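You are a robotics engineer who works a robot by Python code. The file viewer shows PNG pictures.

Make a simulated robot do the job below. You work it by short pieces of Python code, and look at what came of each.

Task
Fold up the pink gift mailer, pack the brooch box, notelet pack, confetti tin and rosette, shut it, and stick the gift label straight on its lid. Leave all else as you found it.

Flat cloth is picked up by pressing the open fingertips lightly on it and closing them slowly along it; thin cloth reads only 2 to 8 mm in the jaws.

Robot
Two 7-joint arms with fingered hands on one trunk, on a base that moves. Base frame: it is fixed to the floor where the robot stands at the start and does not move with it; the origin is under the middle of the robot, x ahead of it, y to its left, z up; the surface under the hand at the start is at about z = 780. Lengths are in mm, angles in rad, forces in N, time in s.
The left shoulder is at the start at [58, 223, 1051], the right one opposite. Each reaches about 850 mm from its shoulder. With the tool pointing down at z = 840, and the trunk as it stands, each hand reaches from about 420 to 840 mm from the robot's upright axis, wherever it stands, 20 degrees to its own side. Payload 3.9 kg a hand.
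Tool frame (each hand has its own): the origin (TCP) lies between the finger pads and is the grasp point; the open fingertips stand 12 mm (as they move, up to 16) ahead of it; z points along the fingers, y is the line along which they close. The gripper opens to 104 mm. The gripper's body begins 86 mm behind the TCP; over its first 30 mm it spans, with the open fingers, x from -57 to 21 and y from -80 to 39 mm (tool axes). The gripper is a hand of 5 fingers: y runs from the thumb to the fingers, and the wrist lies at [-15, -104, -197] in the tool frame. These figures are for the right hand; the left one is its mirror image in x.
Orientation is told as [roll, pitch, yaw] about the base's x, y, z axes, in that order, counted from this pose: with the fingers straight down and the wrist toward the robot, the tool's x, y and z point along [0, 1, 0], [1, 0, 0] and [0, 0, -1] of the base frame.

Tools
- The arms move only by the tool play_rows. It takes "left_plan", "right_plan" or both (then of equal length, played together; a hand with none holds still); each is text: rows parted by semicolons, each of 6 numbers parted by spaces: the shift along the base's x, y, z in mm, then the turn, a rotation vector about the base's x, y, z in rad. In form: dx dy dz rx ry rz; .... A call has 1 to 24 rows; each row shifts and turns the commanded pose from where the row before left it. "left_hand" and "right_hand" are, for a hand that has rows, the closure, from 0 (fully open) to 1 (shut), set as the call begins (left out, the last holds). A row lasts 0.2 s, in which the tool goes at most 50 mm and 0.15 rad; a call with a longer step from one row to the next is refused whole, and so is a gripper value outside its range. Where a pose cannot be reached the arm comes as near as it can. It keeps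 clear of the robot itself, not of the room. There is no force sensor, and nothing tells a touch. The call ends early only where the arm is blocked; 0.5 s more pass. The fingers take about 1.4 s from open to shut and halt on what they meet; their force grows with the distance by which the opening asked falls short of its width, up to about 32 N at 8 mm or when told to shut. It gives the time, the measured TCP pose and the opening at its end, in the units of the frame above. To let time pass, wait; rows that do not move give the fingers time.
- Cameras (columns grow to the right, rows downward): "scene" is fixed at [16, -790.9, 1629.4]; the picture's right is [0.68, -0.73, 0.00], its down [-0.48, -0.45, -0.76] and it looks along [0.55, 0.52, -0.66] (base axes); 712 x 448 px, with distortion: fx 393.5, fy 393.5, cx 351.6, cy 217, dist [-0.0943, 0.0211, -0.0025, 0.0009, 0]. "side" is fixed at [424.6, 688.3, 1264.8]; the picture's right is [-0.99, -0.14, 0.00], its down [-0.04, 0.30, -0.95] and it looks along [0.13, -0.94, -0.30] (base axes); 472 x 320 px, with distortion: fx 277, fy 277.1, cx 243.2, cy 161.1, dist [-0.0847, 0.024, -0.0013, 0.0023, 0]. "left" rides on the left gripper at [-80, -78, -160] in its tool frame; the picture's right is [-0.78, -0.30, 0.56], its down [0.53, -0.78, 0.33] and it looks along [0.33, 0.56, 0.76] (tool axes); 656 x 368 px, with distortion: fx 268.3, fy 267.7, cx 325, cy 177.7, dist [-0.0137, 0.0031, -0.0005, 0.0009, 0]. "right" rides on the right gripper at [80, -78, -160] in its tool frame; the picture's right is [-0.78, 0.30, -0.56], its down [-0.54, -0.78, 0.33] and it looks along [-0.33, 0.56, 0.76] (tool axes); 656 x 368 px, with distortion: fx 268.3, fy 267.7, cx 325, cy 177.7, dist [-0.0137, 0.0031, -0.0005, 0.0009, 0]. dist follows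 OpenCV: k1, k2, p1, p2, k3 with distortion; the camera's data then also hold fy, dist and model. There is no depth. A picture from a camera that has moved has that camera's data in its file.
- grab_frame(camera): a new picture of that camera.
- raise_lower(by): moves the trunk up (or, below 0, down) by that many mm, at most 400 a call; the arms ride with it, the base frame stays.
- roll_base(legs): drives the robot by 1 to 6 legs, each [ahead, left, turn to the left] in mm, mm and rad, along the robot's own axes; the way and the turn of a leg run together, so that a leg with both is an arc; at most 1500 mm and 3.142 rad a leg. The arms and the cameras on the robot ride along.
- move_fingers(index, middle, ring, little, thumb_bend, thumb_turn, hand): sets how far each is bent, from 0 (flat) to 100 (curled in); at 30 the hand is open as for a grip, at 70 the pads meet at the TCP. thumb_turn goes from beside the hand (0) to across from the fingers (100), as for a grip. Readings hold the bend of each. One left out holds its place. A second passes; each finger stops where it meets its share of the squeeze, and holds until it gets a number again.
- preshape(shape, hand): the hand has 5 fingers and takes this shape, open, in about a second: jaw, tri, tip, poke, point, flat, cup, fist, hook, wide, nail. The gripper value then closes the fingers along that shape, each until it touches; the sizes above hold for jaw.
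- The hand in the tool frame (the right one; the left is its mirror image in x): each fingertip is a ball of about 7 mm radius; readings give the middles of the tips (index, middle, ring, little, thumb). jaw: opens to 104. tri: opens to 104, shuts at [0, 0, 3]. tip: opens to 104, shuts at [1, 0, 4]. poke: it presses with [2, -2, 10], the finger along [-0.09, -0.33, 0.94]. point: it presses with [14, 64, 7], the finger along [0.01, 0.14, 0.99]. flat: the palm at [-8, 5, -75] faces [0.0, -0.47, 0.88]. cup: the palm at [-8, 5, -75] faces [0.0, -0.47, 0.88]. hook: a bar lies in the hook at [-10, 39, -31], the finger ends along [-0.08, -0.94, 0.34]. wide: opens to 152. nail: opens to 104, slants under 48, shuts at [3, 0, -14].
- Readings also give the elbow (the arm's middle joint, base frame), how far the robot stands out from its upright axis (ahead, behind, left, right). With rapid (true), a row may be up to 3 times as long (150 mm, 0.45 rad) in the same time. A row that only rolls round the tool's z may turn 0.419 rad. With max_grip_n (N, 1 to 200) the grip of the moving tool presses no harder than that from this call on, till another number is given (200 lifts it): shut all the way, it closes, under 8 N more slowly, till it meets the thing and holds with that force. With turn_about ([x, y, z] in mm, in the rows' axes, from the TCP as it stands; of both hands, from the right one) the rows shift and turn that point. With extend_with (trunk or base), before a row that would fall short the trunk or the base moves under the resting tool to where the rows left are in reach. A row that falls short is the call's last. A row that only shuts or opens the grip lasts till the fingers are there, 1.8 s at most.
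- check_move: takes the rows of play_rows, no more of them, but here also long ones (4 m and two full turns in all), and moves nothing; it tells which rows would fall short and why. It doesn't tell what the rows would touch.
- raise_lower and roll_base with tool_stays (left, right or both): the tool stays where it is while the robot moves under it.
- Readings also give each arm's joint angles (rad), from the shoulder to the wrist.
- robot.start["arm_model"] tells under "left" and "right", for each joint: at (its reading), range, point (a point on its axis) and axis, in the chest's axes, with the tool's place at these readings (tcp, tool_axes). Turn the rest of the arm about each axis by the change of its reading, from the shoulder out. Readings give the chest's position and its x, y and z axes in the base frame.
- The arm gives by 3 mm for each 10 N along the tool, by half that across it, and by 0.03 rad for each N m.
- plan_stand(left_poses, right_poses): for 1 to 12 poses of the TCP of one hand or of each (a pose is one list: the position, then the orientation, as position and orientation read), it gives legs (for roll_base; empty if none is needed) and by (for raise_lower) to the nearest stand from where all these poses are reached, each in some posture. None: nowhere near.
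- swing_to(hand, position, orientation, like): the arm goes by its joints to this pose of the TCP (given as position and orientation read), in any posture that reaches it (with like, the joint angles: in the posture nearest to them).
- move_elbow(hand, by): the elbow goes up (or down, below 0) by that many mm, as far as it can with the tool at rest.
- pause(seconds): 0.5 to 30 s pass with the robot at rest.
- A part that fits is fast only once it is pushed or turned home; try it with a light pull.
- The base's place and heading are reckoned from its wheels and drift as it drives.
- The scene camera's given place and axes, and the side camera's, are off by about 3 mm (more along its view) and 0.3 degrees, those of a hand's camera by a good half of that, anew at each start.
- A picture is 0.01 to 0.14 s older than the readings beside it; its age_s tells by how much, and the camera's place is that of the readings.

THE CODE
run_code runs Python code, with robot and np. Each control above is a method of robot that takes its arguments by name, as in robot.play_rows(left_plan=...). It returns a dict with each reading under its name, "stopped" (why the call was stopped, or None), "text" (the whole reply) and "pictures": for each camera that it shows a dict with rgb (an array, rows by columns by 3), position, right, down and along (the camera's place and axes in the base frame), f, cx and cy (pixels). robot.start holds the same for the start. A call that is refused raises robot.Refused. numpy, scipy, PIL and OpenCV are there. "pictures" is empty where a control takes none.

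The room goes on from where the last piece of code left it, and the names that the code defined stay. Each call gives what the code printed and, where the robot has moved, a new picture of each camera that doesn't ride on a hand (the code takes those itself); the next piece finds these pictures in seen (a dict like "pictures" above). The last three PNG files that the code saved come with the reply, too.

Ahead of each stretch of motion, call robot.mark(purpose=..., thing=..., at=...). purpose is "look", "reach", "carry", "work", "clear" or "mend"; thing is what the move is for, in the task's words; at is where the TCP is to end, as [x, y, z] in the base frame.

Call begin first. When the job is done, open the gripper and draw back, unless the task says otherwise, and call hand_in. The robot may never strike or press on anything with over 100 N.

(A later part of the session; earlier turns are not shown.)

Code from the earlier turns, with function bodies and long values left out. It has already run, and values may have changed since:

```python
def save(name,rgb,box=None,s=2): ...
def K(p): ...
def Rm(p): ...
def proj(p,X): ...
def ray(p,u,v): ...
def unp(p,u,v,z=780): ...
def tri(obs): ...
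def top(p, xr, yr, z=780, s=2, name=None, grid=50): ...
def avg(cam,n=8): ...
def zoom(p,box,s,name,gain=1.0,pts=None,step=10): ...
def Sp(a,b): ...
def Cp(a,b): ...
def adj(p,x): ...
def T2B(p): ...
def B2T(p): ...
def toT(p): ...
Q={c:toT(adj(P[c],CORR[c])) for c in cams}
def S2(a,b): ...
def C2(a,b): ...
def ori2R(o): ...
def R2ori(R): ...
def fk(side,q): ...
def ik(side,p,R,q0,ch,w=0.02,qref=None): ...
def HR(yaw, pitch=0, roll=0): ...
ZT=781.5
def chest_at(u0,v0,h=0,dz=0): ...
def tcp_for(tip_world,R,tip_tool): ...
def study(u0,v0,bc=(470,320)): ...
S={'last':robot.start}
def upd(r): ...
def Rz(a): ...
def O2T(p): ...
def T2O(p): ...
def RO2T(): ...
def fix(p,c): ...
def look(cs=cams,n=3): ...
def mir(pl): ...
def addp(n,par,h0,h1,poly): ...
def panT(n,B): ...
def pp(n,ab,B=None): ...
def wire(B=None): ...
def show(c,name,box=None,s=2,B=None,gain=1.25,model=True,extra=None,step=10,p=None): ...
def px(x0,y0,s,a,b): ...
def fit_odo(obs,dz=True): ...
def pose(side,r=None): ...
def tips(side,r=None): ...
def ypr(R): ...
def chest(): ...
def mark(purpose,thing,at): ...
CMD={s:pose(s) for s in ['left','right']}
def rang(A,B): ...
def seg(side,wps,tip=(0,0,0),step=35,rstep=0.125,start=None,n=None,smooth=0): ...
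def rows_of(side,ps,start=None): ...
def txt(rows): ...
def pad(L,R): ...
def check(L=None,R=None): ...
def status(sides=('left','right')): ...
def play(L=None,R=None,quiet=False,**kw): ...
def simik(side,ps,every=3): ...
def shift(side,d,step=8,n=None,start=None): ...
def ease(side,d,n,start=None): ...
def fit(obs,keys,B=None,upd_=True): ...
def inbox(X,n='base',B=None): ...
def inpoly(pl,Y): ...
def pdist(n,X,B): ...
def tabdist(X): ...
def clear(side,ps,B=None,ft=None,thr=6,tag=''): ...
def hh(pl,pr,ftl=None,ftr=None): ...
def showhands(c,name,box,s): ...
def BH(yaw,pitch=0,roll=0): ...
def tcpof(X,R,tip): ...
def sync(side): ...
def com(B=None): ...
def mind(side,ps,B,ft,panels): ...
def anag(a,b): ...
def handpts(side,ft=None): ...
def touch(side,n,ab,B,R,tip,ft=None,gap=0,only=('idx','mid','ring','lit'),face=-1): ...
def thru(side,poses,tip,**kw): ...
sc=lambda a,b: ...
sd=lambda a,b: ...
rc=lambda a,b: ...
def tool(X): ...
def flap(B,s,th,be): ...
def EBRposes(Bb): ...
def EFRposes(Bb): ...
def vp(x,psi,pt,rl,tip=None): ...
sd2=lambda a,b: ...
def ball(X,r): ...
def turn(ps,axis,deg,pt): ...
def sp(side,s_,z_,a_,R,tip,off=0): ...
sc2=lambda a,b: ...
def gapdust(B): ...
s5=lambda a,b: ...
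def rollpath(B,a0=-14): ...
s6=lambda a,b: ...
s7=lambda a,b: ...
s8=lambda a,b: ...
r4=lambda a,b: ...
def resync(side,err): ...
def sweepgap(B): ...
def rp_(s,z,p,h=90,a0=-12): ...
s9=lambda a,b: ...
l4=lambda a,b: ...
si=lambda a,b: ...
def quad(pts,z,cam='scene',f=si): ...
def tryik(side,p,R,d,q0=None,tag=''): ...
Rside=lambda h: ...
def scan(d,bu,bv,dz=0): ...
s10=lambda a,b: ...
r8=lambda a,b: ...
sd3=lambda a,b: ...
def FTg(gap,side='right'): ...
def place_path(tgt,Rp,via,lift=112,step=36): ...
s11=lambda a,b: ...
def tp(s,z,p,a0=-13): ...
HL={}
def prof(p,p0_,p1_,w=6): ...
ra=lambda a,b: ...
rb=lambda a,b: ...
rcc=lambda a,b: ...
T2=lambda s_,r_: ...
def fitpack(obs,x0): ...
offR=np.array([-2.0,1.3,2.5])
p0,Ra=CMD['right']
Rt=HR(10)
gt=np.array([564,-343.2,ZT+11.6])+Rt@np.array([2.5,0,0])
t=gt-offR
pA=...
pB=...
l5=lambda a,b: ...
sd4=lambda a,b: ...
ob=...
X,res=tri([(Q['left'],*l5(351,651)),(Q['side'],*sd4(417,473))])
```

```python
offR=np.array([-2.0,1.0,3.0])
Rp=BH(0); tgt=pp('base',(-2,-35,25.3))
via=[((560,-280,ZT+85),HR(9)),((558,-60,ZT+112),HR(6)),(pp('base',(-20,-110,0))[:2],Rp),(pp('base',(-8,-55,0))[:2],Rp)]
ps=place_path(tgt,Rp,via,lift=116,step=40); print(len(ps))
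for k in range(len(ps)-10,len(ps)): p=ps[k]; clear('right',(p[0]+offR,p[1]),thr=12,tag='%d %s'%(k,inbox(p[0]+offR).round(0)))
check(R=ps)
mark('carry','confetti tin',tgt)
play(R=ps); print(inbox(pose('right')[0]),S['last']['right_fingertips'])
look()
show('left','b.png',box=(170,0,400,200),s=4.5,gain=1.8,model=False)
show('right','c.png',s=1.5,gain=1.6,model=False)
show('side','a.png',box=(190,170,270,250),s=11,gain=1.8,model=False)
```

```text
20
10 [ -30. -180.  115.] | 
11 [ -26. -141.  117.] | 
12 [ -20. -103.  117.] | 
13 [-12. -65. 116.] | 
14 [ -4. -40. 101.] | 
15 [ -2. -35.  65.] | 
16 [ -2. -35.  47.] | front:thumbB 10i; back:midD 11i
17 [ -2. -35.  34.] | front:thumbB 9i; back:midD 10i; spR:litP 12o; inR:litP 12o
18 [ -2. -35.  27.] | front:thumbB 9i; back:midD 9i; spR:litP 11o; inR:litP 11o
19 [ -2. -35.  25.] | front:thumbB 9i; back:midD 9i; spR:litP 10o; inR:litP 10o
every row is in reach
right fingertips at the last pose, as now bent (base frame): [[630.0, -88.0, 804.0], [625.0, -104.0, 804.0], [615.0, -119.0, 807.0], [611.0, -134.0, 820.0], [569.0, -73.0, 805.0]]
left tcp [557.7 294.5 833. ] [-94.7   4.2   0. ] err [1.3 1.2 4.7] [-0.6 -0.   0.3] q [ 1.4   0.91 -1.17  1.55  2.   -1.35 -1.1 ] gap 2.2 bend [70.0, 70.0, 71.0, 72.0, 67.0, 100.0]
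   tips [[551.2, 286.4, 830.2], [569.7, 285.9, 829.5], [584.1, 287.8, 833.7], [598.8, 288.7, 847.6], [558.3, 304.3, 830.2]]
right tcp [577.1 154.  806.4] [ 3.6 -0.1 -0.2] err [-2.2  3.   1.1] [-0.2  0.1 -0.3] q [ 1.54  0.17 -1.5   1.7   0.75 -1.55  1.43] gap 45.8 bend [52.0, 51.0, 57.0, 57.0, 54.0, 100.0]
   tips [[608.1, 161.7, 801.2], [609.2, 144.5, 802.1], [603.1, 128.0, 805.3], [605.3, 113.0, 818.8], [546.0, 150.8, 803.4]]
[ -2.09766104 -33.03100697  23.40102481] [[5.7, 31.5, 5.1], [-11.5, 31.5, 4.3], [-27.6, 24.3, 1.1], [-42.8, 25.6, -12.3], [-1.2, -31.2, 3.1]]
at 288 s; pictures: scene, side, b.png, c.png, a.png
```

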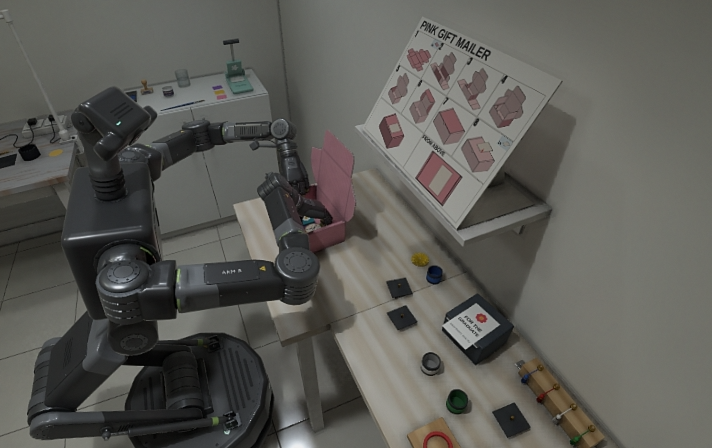

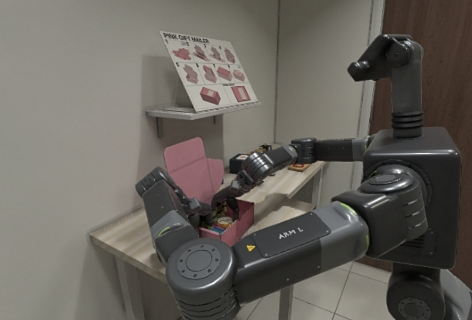

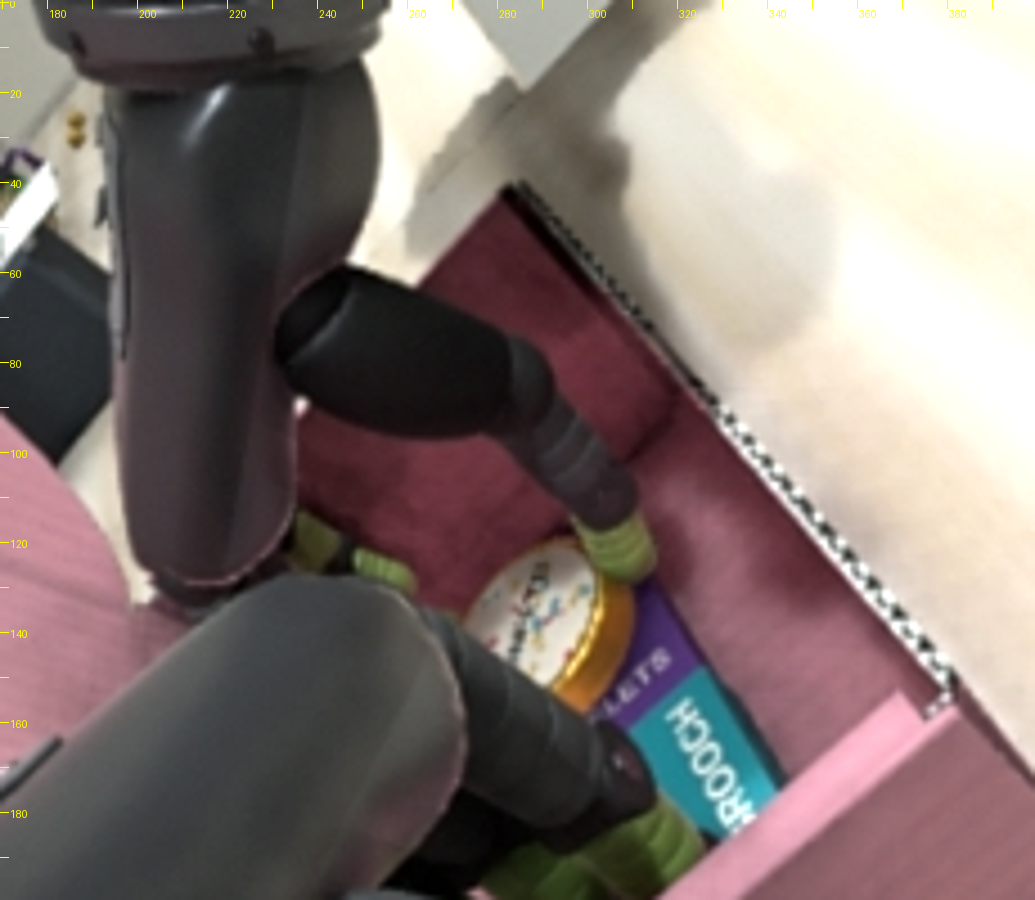

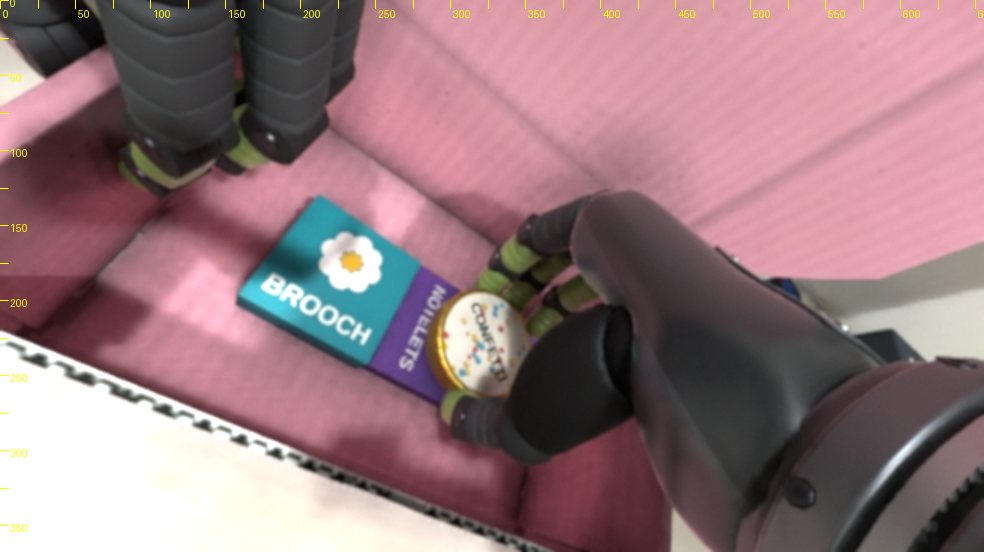

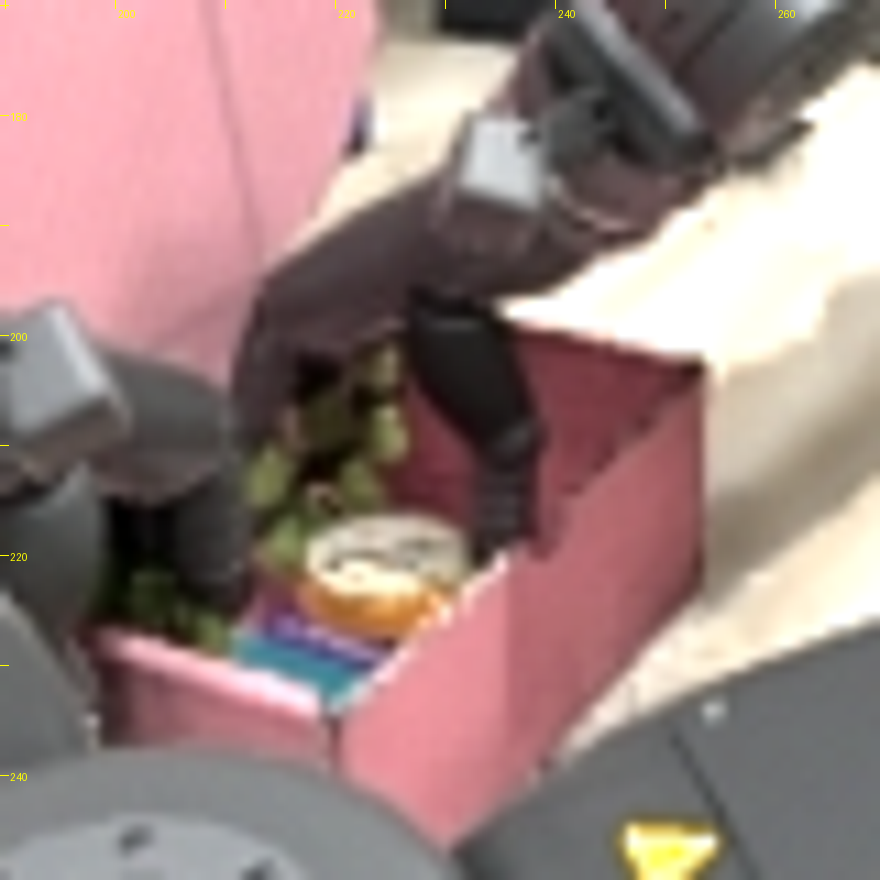

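```python
mark('clear','confetti tin',pp('base',(-8,-40,115)))
play(R=shift('right',(0,0,-1.5),n=1),quiet=True)
play(R=[CMD['right']],right_hand=0.575,quiet=True); print(S['last']['right_fingertips'])
clear('right',pose('right'),thr=10)
offR=np.array([-2.2,1.5,2.0])
p0,Ra=CMD['right']; Rr=HR(10); gr=np.array([826,-79,ZT+48])
pA=seg('right',[(p0+[0,0,45],Ra),(pp('base',(-6,-38,105))-offR,Ra),(pp('base',(-22,-100,118))-offR,HR(5))],step=34,smooth=0.6)
pB=seg('right',[(np.array([572,-25,893.]),HR(8)),(np.array([640,-78,862.]),HR(14)),(np.array([730,-84,833.]),HR(14)),(gr-offR,Rr)],start=pA[-1],step=38,smooth=0.8)
for k,p in enumerate(pA+pB): clear('right',(p[0]+offR,p[1]),ft=FTg(70),thr=22 if k>3 else 8,tag=k)
check(R=pA+pB+[(gr-offR+[0,0,-37],Rr)]); simik('right',pA+pB,3)
```

```text
[[6.4, 38.6, 3.8], [-11.4, 39.1, 4.6], [-28.2, 40.3, 1.5], [-42.8, 41.5, -12.5], [0.6, -40.0, 2.9]]
 | front:thumbB 4i; back:midP 7i
0 | front:thumbB 7i; lid:midP 8i
1 | 
2 | 
3 | 
4 | 
5 | 
6 | 
7 | 
8 | 
9 | 
10 | 
11 | 
12 | 
13 | 
14 | 
15 | 
every row is in reach
right fingertips at the last pose, as now bent (base frame): [[778.0, -397.0, 789.0], [774.0, -413.0, 789.0], [772.0, -430.0, 792.0], [769.0, -445.0, 805.0], [700.0, -385.0, 790.0]]
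0 [ 1.58  0.19 -1.46  1.71  0.79 -1.57  1.41] 0.0 elbow [ 438. -170. 1004.] wrist [ 476.  129. 1031.]
3 [ 1.66  0.3  -1.37  1.83  0.9  -1.65  1.36] 0.0 elbow [ 434. -206. 1033.] wrist [ 466.   90. 1090.]
6 [ 1.63  0.61 -1.32  2.01  0.96 -1.56  1.2 ] 0.0 elbow [ 394. -302. 1030.] wrist [ 467.  -15. 1092.]
9 [ 1.56  0.79 -1.3   1.85  1.02 -1.3   0.85] 0.0 elbow [ 357. -350. 1018.] wrist [ 525. -102. 1067.]
12 [ 1.54  0.64 -1.32  1.4   1.08 -1.11  0.55] 0.0 elbow [ 387. -309. 1006.] wrist [ 624. -123. 1034.]
15 [ 1.61  0.26 -1.28  0.61  1.17 -0.98  0.19] 0.0 elbow [ 436. -193. 1018.] wrist [ 728. -113. 1025.]
at 290 s; pictures: scene, side
```

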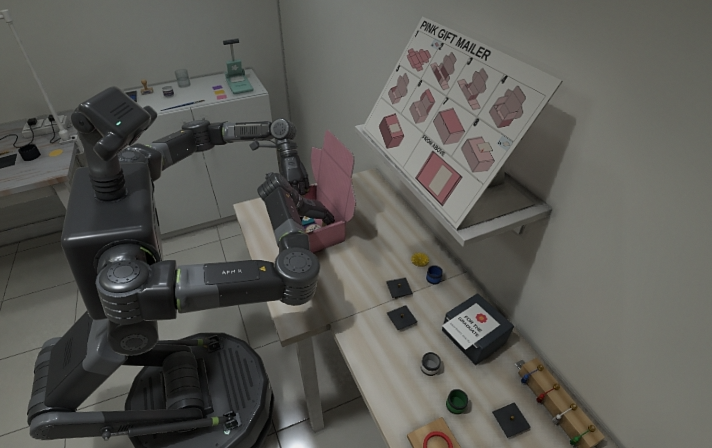

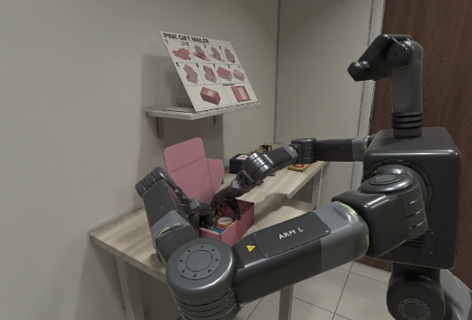

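```python
mark('reach','rosette',np.array([826,-79,ZT+12]))
play(R=pA,quiet=True); play(R=pB,right_hand=0.52)
look()
show('right','c.png',s=1.5,model=False); show('right','b.png',box=(240,180,380,320),s=6.5,model=False); show('left','a.png',box=(170,0,400,200),s=4.5,gain=1.6,model=False)
```

```text
left tcp [557.7 294.4 832.9] [-94.7   4.1   0.1] err [1.2 1.  4.6] [-0.5 -0.1  0.4] q [ 1.4   0.92 -1.17  1.56  2.   -1.35 -1.1 ] gap 2.6 bend [70.0, 70.0, 71.0, 72.0, 67.0, 100.0]
   tips [[550.8, 286.5, 830.9], [568.1, 286.0, 829.8], [584.0, 287.7, 833.7], [599.2, 288.6, 847.4], [558.3, 304.2, 830.1]]
right tcp [826.5 -79.2 830. ] [ 9.8 -0.1 -0.1] err [-1.7  1.3  2.5] [-0.1  0.  -0.2] q [ 1.61  0.26 -1.26  0.65  1.14 -1.    0.22] gap 72.8 bend [42.0, 42.0, 42.0, 43.0, 42.0, 99.0]
   tips [[867.8, -66.1, 825.8], [871.5, -83.1, 826.1], [873.9, -99.7, 829.3], [877.0, -112.5, 842.8], [782.3, -87.1, 826.8]]
at 294 s; pictures: scene, side, c.png, b.png, a.png
```

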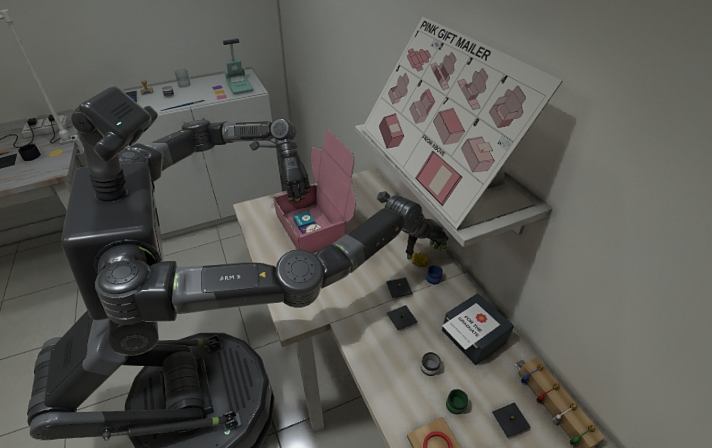

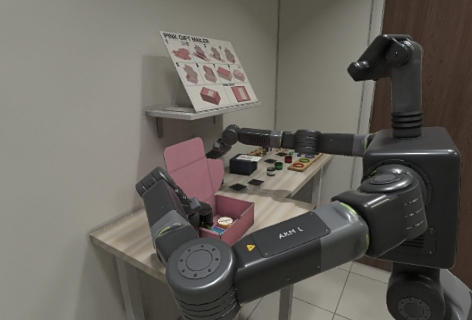

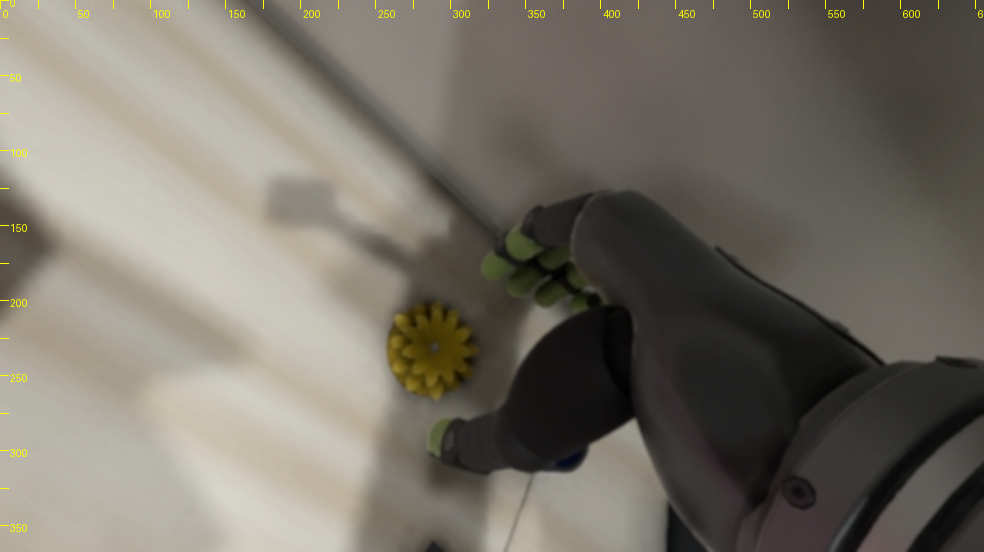

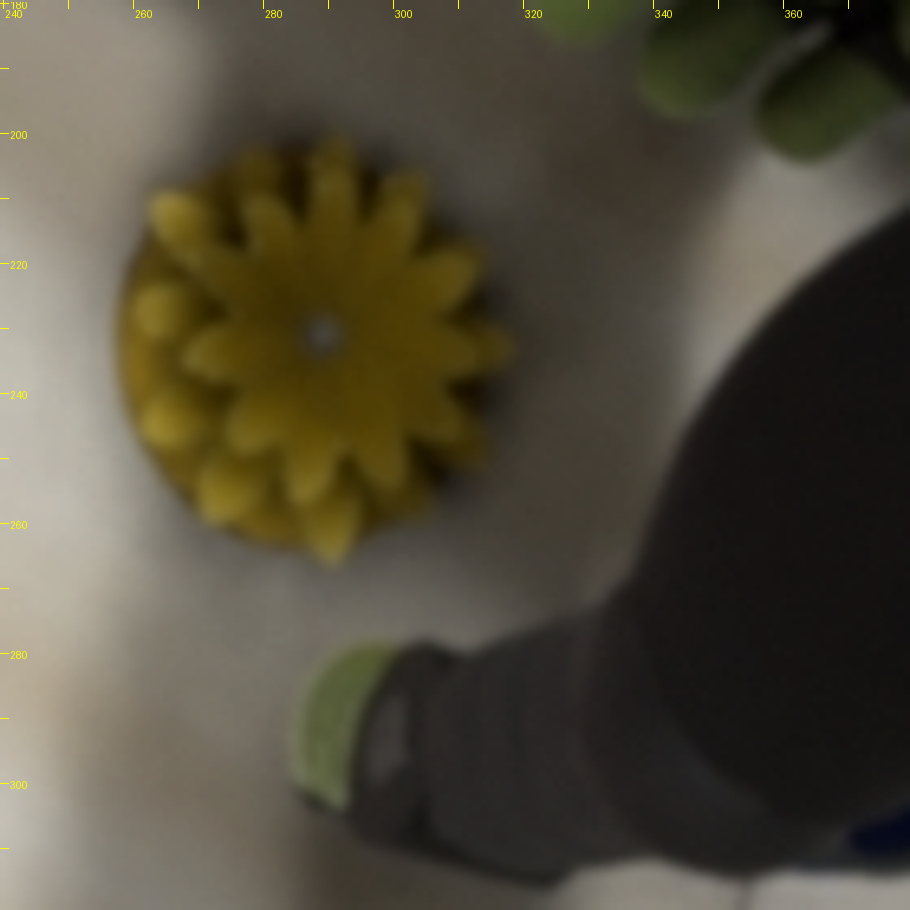

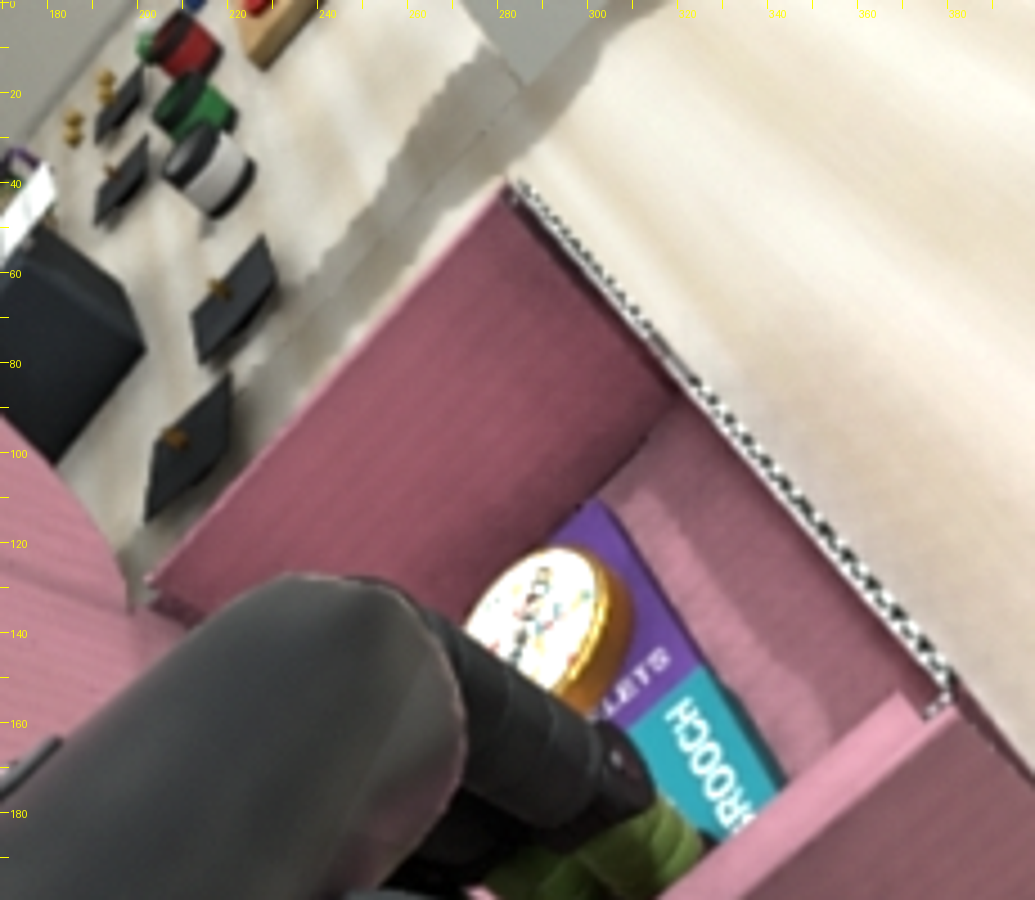

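```python
r9=lambda a,b:px(240,180,6.5,a,b)
print(T2(si(451,93),r9(323,335)))
for z in (4,8,12): print(z,[unp(Q['right'],*r9(*p),ZT+z).round(0)[:2].tolist() for p in [(335,138),(514,347),(331,567),(152,197),(323,335),(116,350)]])
```

```text
(array([830.91213347, -74.04307807, 785.55429751]), [array([-0.1,  0. ]), array([ 0.2, -0.2])])
4 [[854.0, -60.0], [847.0, -98.0], [808.0, -91.0], [830.0, -45.0], [831.0, -74.0], [812.0, -53.0]]
8 [[852.0, -60.0], [845.0, -96.0], [806.0, -89.0], [829.0, -45.0], [829.0, -73.0], [811.0, -52.0]]
12 [[849.0, -59.0], [843.0, -95.0], [805.0, -88.0], [827.0, -44.0], [827.0, -72.0], [809.0, -52.0]]
at 294 s; pictures: none, as the robot has not moved
```

```python
e=pose('right')[0]-CMD['right'][0]
gr=np.array([829,-73.8,ZT+10.6])+Rr@np.array([2.5,0,0]); t=gr-e
play(R=[(t+[0,0,24],Rr),(t+[0,0,11],Rr),(t+[0,0,3],Rr),(t,Rr)],quiet=True); print(tips('right').round(1), pose('right')[0]-CMD['right'][0])
play(R=[CMD['right']],right_hand=1.0,max_grip_n=8); print(S['last']['right_fingertips'])
look(['right']); show('right','b.png',box=(260,150,420,320),s=5.5,model=False,gain=1.8)
```

```text
[[ 871.   -57.9  788.5]
 [ 874.8  -74.9  788.8]
 [ 877.1  -91.5  792. ]
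 [ 880.3 -104.3  805.5]
 [ 785.6  -78.9  789.5]] [-0.51942511  1.70170118  3.10204961]
left tcp [557.6 294.5 832.9] [-94.7   4.1   0.1] err [1.2 1.1 4.6] [-0.5 -0.1  0.4] q [ 1.4   0.92 -1.17  1.56  2.   -1.35 -1.1 ] gap 2.7 bend [70.0, 70.0, 71.0, 72.0, 67.0, 100.0]
   tips [[550.3, 285.9, 830.6], [568.1, 286.0, 829.8], [584.0, 287.7, 833.7], [599.1, 289.6, 846.9], [558.2, 304.3, 830.1]]
right tcp [829.6 -71.4 792.8] [ 9.7 -0.1 -0.1] err [-0.7  1.3  3.2] [-0.1  0.  -0.3] q [ 1.55  0.22 -1.25  0.58  1.12 -0.93  0.21] gap 46.5 bend [52.0, 52.0, 56.0, 44.0, 52.0, 100.0]
   tips [[858.5, -60.2, 788.8], [862.3, -76.8, 789.1], [858.5, -94.4, 791.9], [879.4, -105.9, 805.9], [797.3, -77.0, 790.4]]
[[6.1, 30.4, 4.0], [-10.8, 31.3, 3.7], [-27.6, 24.6, 0.9], [-42.4, 43.3, -13.1], [-0.1, -32.8, 2.4]]
at 298 s; pictures: scene, side, b.png
```

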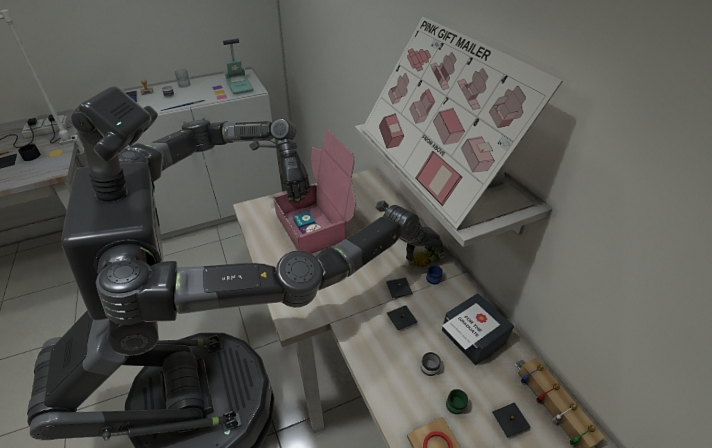

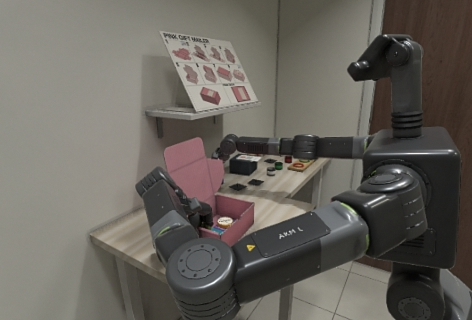

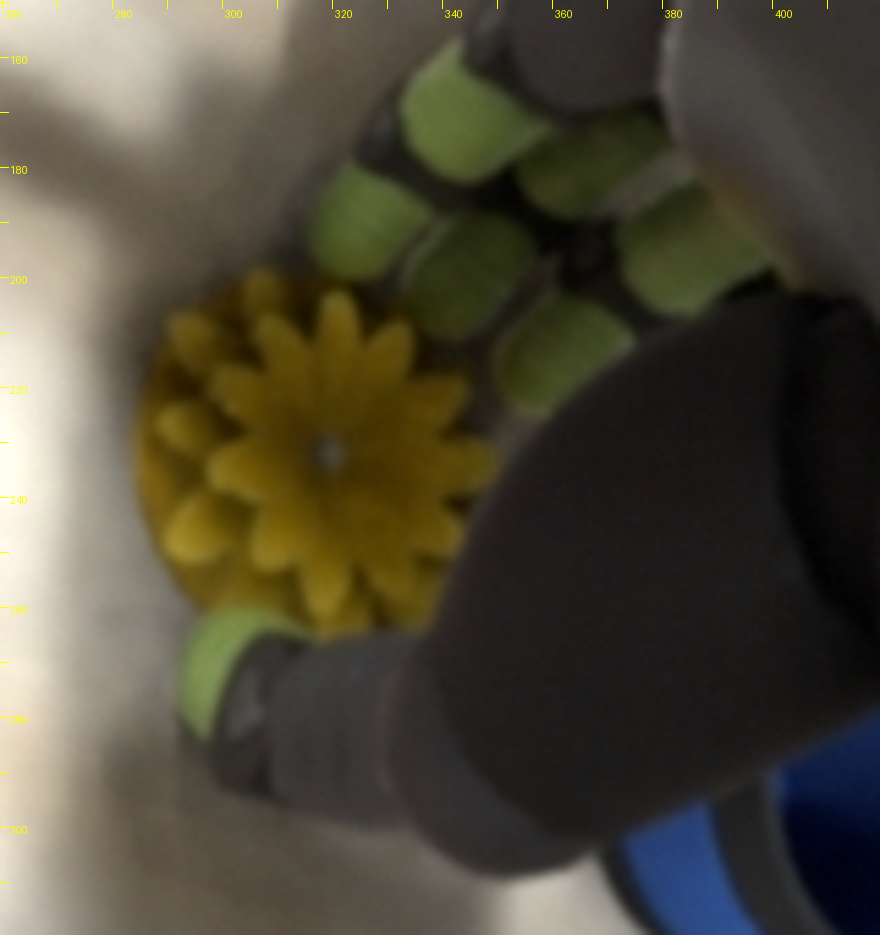

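```python
offR=np.array([-2.0,2.0,2.0])
Rp=BH(0,0,2); tgt=pp('base',(-3,31,28.2))
via=[((800,-76,ZT+47),HR(12)),((730,-82,ZT+52),HR(14)),((640,-78,ZT+82),HR(14)),((572,-25,ZT+112),HR(8)),(pp('base',(-22,-110,0))[:2],BH(0)),(pp('base',(-10,-5,0))[:2],Rp)]
ps=place_path(tgt,Rp,via,lift=116,step=38); print(len(ps))
for k in range(5,len(ps)): p=ps[k]; clear('right',(p[0]+offR,p[1]),thr=14,tag='%d %s %s'%(k,inbox(p[0]+offR).round(0),hh(pose('left'),(p[0]+offR,p[1]))))
check(R=ps)
mark('carry','rosette',tgt)
play(R=ps); print(inbox(pose('right')[0]),S['last']['right_fingertips'])
look()
show('left','b.png',box=(170,0,400,200),s=4.5,gain=1.8,model=False)
show('right','c.png',s=1.5,gain=1.6,model=False)
show('scene','a.png',box=(260,170,380,290),s=8,model=False,gain=1.6)
```

```text
21
5 [  76. -270.   71.] midP-cam 277 | 
6 [  43. -262.   83.] midP-cam 278 | 
7 [  15. -242.   95.] idxP-cam 267 | 
8 [ -10. -218.  107.] idxP-cam 254 | 
9 [ -21. -186.  113.] ringP-idxD 231 | 
10 [ -23. -149.  115.] ringP-idxD 196 | 
11 [ -23. -112.  116.] ringP-idxTIP 161 | 
12 [-20. -75. 116.] ringP-idxTIP 125 | 
13 [-16. -38. 116.] ringP-idxTIP 90 | 
14 [-11.  -2. 115.] ringP-idxTIP 56 | 
15 [ -4.  25. 101.] ringP-idxTIP 28 | 
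16 [-3. 31. 68.] ringP-idxTIP 20 | 
17 [-3. 31. 50.] ringP-idxP 21 | front:thumbB 10i; back:midP 12i; lid:midP 12i
18 [-3. 31. 37.] ringP-idxP 17 | front:thumbB 8i; back:midP 11i
19 [-3. 31. 30.] ringP-palm 14 | front:thumbB 7i; back:midP 10i
20 [-3. 31. 28.] ringP-palm 13 | front:thumbB 7i; back:midP 10i
every row is in reach
right fingertips at the last pose, as now bent (base frame): [[650.0, -26.0, 808.0], [645.0, -42.0, 808.0], [634.0, -56.0, 810.0], [646.0, -77.0, 823.0], [589.0, -11.0, 809.0]]
left tcp [557.7 294.5 832.8] [-94.6   4.2   0. ] err [1.3 1.2 4.5] [-0.6 -0.   0.5] q [ 1.41  0.91 -1.17  1.56  2.   -1.35 -1.1 ] gap 2.5 bend [70.0, 70.0, 71.0, 72.0, 67.0, 100.0]
   tips [[550.4, 285.9, 830.6], [568.2, 286.1, 829.7], [585.0, 287.3, 833.3], [599.3, 289.7, 846.7], [558.3, 304.3, 830.0]]
right tcp [571.5 216.2 811.8] [ 3.6 -0.1  1.8] err [-2.3  0.4  2.6] [-0.2  0.1 -0.3] q [ 1.56  0.   -1.5   1.56  0.75 -1.54  1.48] gap 0.1 bend [70.0, 71.0, 71.0, 71.0, 71.0, 100.0]
   tips [[574.2, 222.8, 808.1], [574.2, 205.1, 808.4], [577.0, 188.9, 811.0], [580.4, 174.2, 822.7], [566.7, 214.8, 809.9]]
[-3.43218357 29.41472187 28.80102481] [[6.3, 3.1, 3.9], [-11.4, 2.0, 3.0], [-27.6, 3.8, -0.1], [-42.1, 6.3, -12.3], [-1.2, -4.9, 1.9]]
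at 303 s; pictures: scene, side, b.png, c.png, a.png
```

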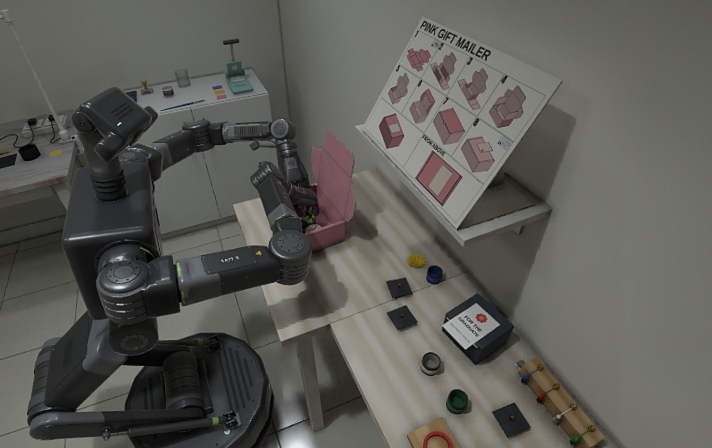

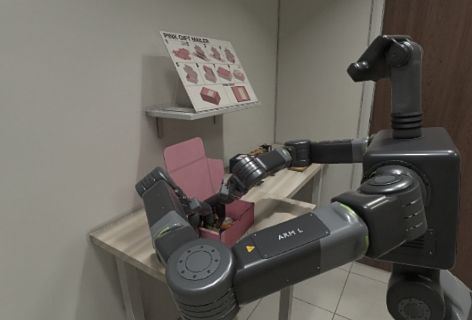

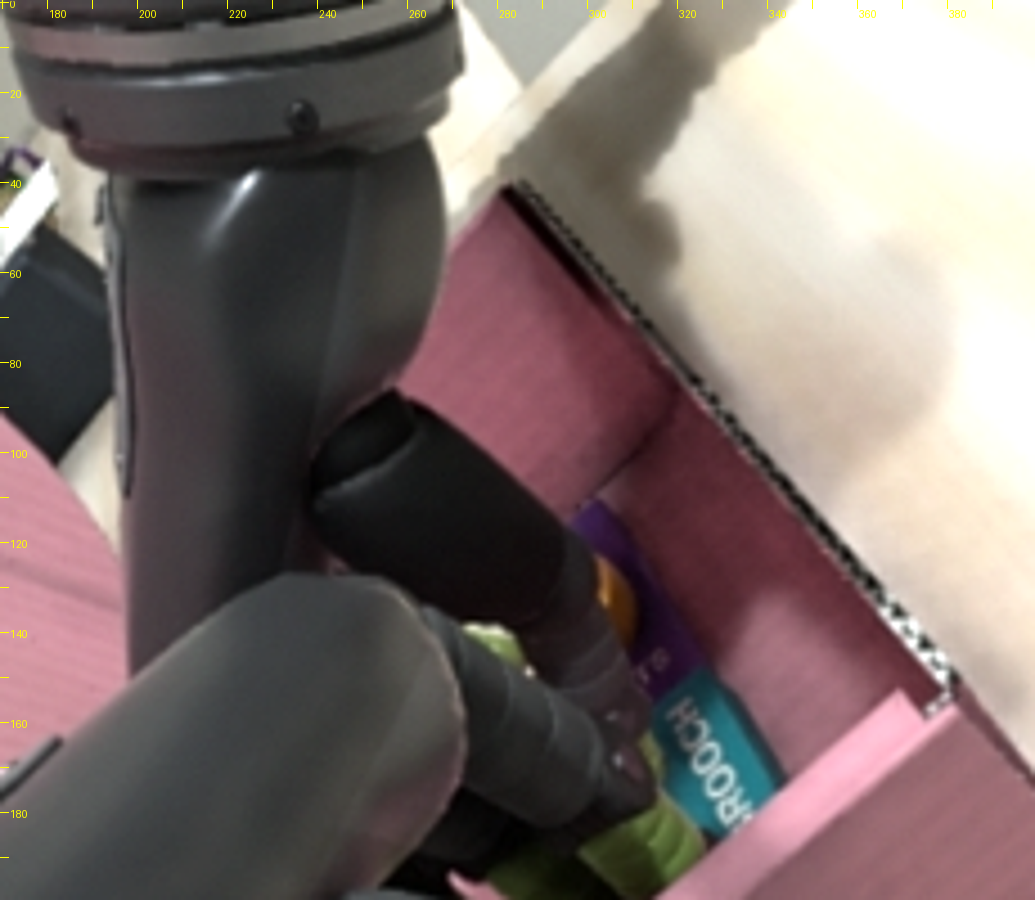

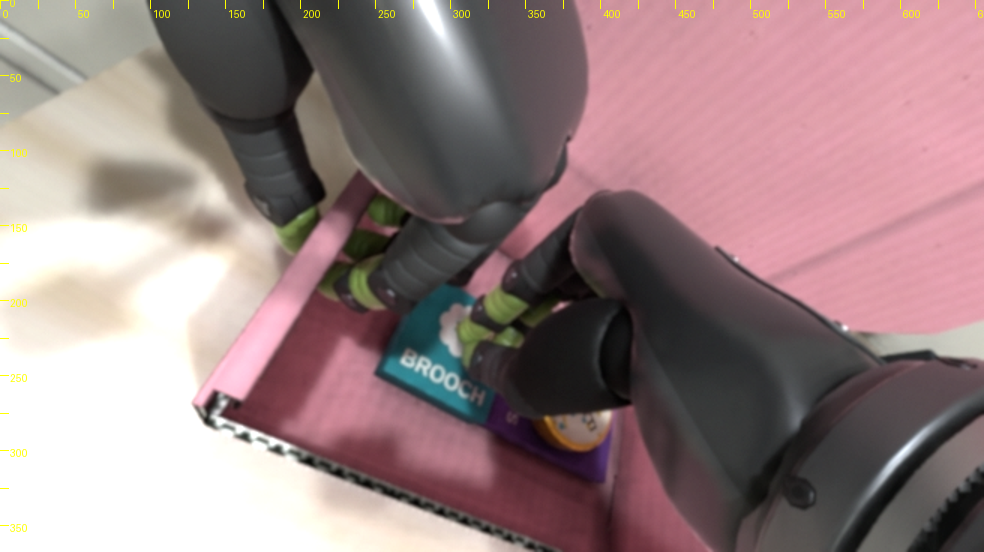

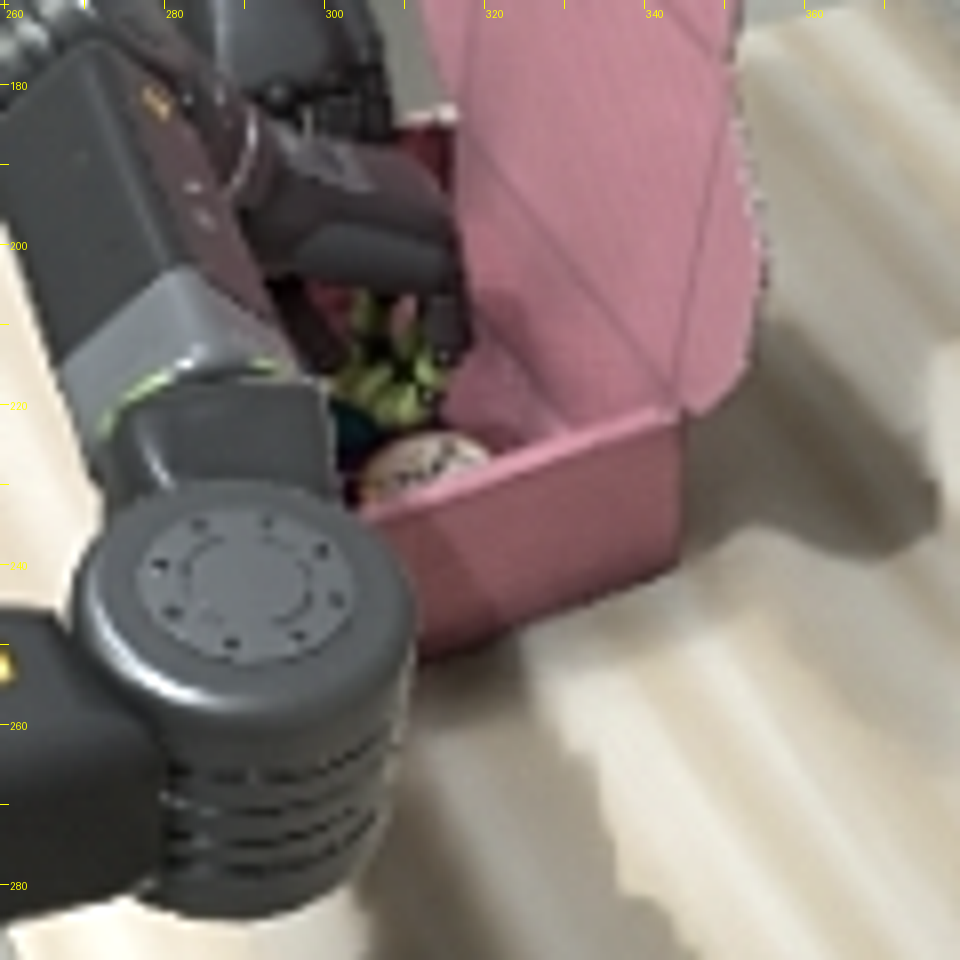

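```python
print(unp(Q['scene'],416.5,261.0,ZT+8))
p0,Ra=CMD['right']; offR=np.array([-1.5,1.4,2.5])
w=[(p0+[0,0,45],Ra),(pp('base',(-8,20,108))-offR,BH(0)),(pp('base',(-20,-60,118))-offR,HR(5)),(np.array([572,-25,893.]),HR(8)),(np.array([640,-78,862.]),HR(14))]
pA=seg('right',w,step=40,smooth=0.7)
pB=seg('right',[(np.array([730,-82,833.]),HR(14)),(np.array([816,-76,ZT+44])-offR,Rr)],start=pA[-1],step=38,smooth=0.8)
mark('mend','rosette (slipped out, pick it up again)',np.array([818,-75,ZT+11]))
play(R=pA,quiet=True); look(['right']); HL['ro1']=Q['right']
play(R=pB,quiet=True)
r=upd(robot.preshape(shape='tri',hand='right')); status(['right']); print(r['right_fingertips'])
look(['right','scene']); HL['ro2']=Q['right']
uv=proj(HL['ro1'],np.array([818,-75,ZT+5.]))[0].round().astype(int); print(uv)
show('right','a.png',box=(uv[0]-40,uv[1]-40,uv[0]+40,uv[1]+40),s=11,model=False,gain=1.7,p=HL['ro1'])
show('right','b.png',box=(240,180,380,320),s=6.5,model=False,gain=1.8)
show('right','c.png',s=1.5,model=False)
```

```text
[814.14258392 -83.15799802 789.5       ]
right tcp [817.  -75.6 826.1] [ 9.9 -0.1 -0.1] err [-0.5  1.8  3.1] [-0.1  0.  -0.1] q [ 1.6   0.31 -1.3   0.75  1.13 -1.    0.3 ] gap 97.1 bend [33.0, 34.0, 93.0, 94.0, 33.0, 98.0]
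   tips [[869.6, -57.5, 822.2], [870.7, -74.3, 820.3], [812.5, -101.0, 876.8], [813.2, -111.8, 884.0], [762.6, -85.0, 823.7]]
[[8.7, 55.0, 3.8], [-8.0, 53.2, 5.8], [-24.4, -8.8, -50.6], [-35.1, -10.0, -57.8], [0.1, -55.2, 2.5]]
[352 138]
at 308 s; pictures: scene, side, a.png, b.png, c.png
```

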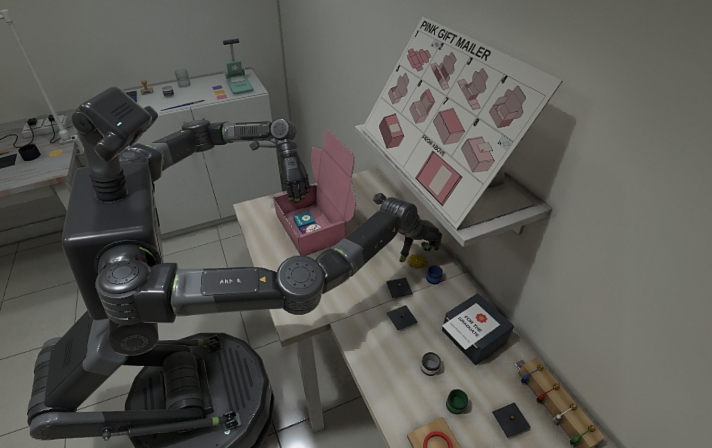

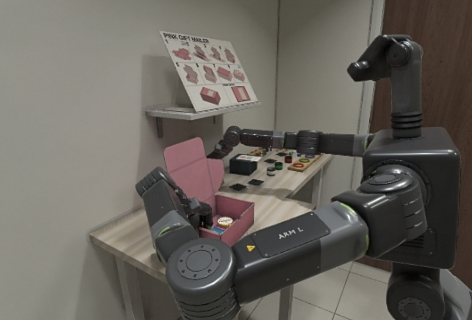

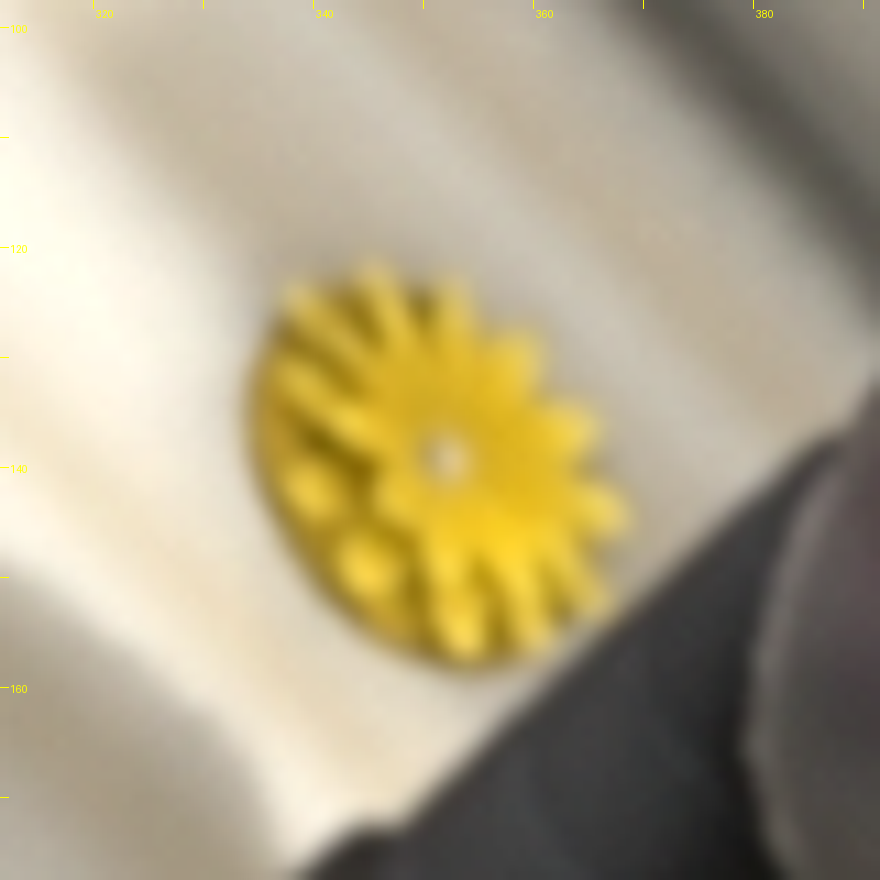

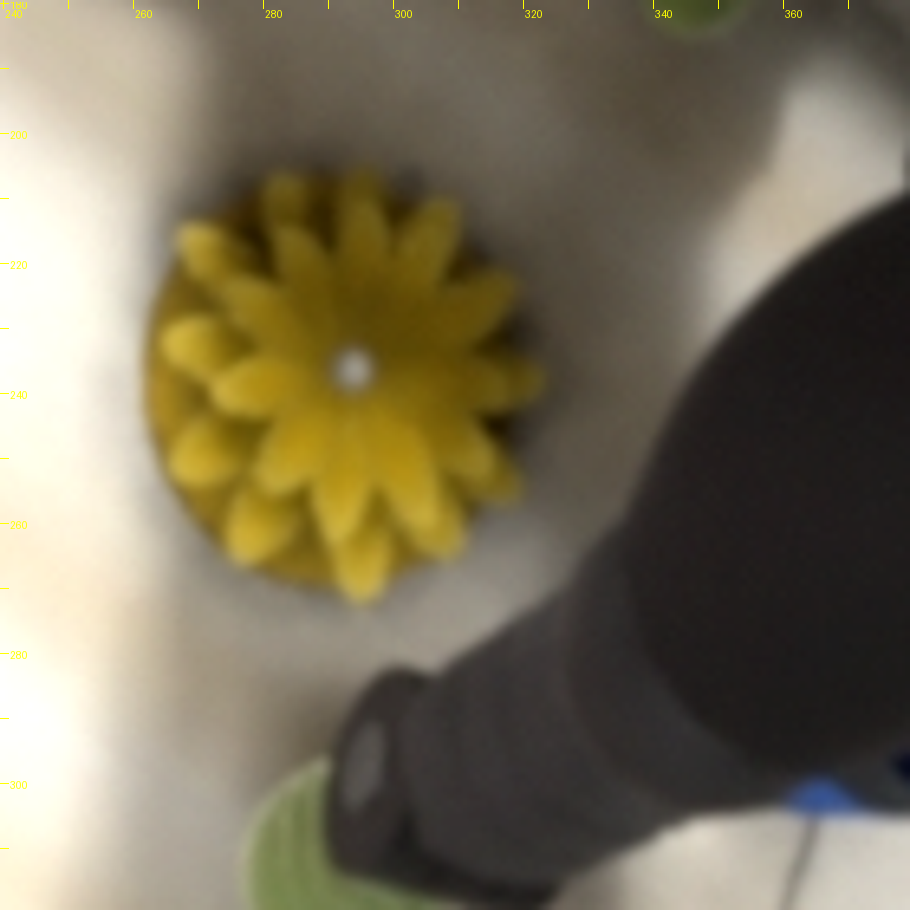

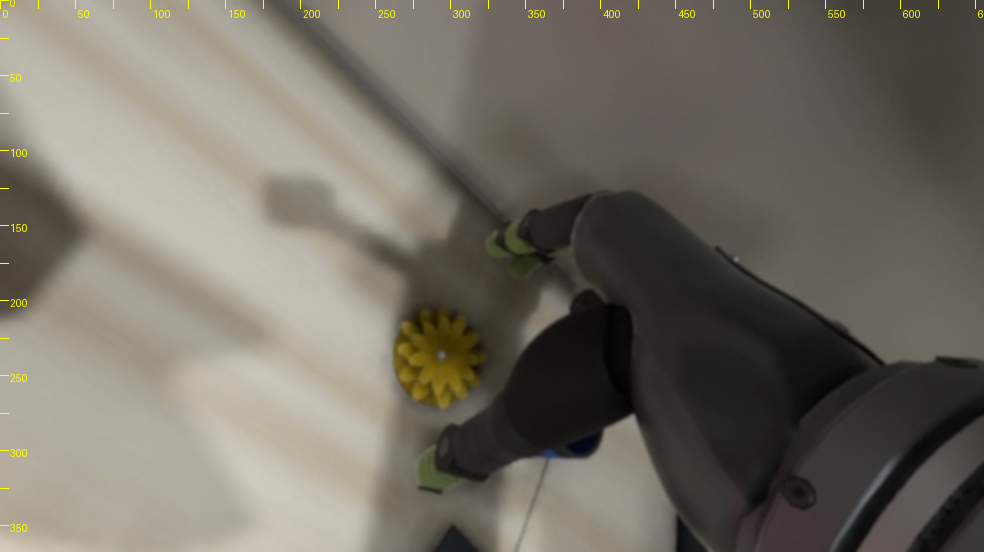

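```python
rr=lambda a,b:px(312,98,11,a,b)
print(tri([(HL['ro1'],*rr(447,462)),(HL['ro2'],*r9(353,369))]))
print('far petal',tri([(HL['ro1'],*rr(630,520)),(HL['ro2'],*r9(543,380))]))
print('near petal',tri([(HL['ro1'],*rr(365,570)),(HL['ro2'],*r9(232,552))]))
def circ(P_):
    P_=np.array(P_)[:,:2]; A=np.c_[2*P_,np.ones(len(P_))]; s=np.linalg.lstsq(A,(P_**2).sum(1),rcond=None)[0]; return s[:2].round(1),round(float(np.sqrt(s[2]+s[0]**2+s[1]**2)),1)
print(circ([unp(HL['ro1'],*rr(*p),ZT) for p in [(272,325),(246,400),(255,480),(290,560),(340,618),(400,652),(470,672)]]))
print(circ([unp(HL['ro2'],*r9(*p),ZT) for p in [(178,262),(150,320),(143,400),(165,480),(215,540),(280,580),(330,590)]]))
for z in (5,8,11): print(z,circ([unp(HL['ro2'],*r9(*p),ZT+z) for p in [(180,228),(275,172),(365,168),(458,200),(520,280),(545,382),(520,495),(455,558),(362,602),(232,562),(170,470),(163,340)]]),circ([unp(HL['ro1'],*rr(*p),ZT+z) for p in [(290,285),(375,258),(452,275),(535,335),(598,420),(633,520),(610,608),(545,655),(465,655),(355,580),(295,492),(275,370)]]))
```

```text
(array([819.73803099, -75.65290644, 783.65543672]), [array([-0.8, -0.4]), array([1.4, 0.6])])
far petal (array([834.7416634 , -98.6217561 , 786.37670748]), [array([-0.9, -0.3]), array([1.4, 0.5])])
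near petal (array([790.73823095, -73.82982854, 788.49735801]), [array([-1.3, -0.7]), array([2.3, 1.1])])
(array([815.9, -75.3]), 25.4)
(array([817.4, -73.4]), 25.3)
5 (array([818.5, -74.2]), 27.7) (array([819. , -76.6]), 27.7)
8 (array([817.2, -73.2]), 27.2) (array([815.5, -75.9]), 27.4)
11 (array([815.9, -72.1]), 26.8) (array([812.1, -75.1]), 27.0)
at 308 s; pictures: none, as the robot has not moved
```

```python
e=pose('right')[0]-CMD['right'][0]; e[2]=2.6
Rr2=HR(10,1.5,0); gr=np.array([817,-74,ZT+9.8]); t=gr-e
play(R=[(t+[0,0,24],Rr2),(t+[0,0,14],Rr2),(t+[0,0,6],Rr2),(t+[0,0,1.5],Rr2),(t,Rr2)],quiet=True,right_hand=0.38); print(tips('right').round(1), pose('right')[0]-CMD['right'][0],S['last']['right_fingertips'])
play(R=[CMD['right']],right_hand=1.0,max_grip_n=7,quiet=True); print(S['last']['right_fingertips'],S['last']['clock'],pose('right')[0]-CMD['right'][0])
look(['right']); show('right','a.png',box=(260,150,420,320),s=5.5,model=False,gain=1.8)
play(R=[CMD['right']]+shift('right',(0,0,12),n=3),quiet=True); print(S['last']['right_fingertips'],S['last']['clock'])
look(['right']); show('right','b.png',box=(260,150,420,320),s=5.5,model=False,gain=1.8)
```

```text
[[ 853.8  -59.3  788.6]
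 [ 855.9  -76.1  789.6]
 [ 812.2 -100.6  847.4]
 [ 812.9 -111.2  854.7]
 [ 778.3  -80.9  788.9]] [-1.03249449  1.76320585  3.50102481] [[8.1, 39.2, 4.6], [-8.8, 38.4, 3.6], [-25.6, -7.4, -55.3], [-36.2, -8.3, -62.6], [-0.1, -38.9, 2.3]]
[[9.4, 26.1, 4.5], [-9.3, 27.0, 4.4], [-25.0, -7.4, -60.4], [-35.9, -7.9, -65.6], [-0.2, -35.6, 3.7]] 311.6 [-1.19256562  1.37029717  3.70102481]
[[7.5, 22.8, 4.3], [-8.2, 26.5, 5.8], [-25.2, -5.3, -64.4], [-36.6, -6.6, -69.3], [-0.4, -32.6, 2.7]] 312.9
at 313 s; pictures: scene, side, a.png, b.png
```

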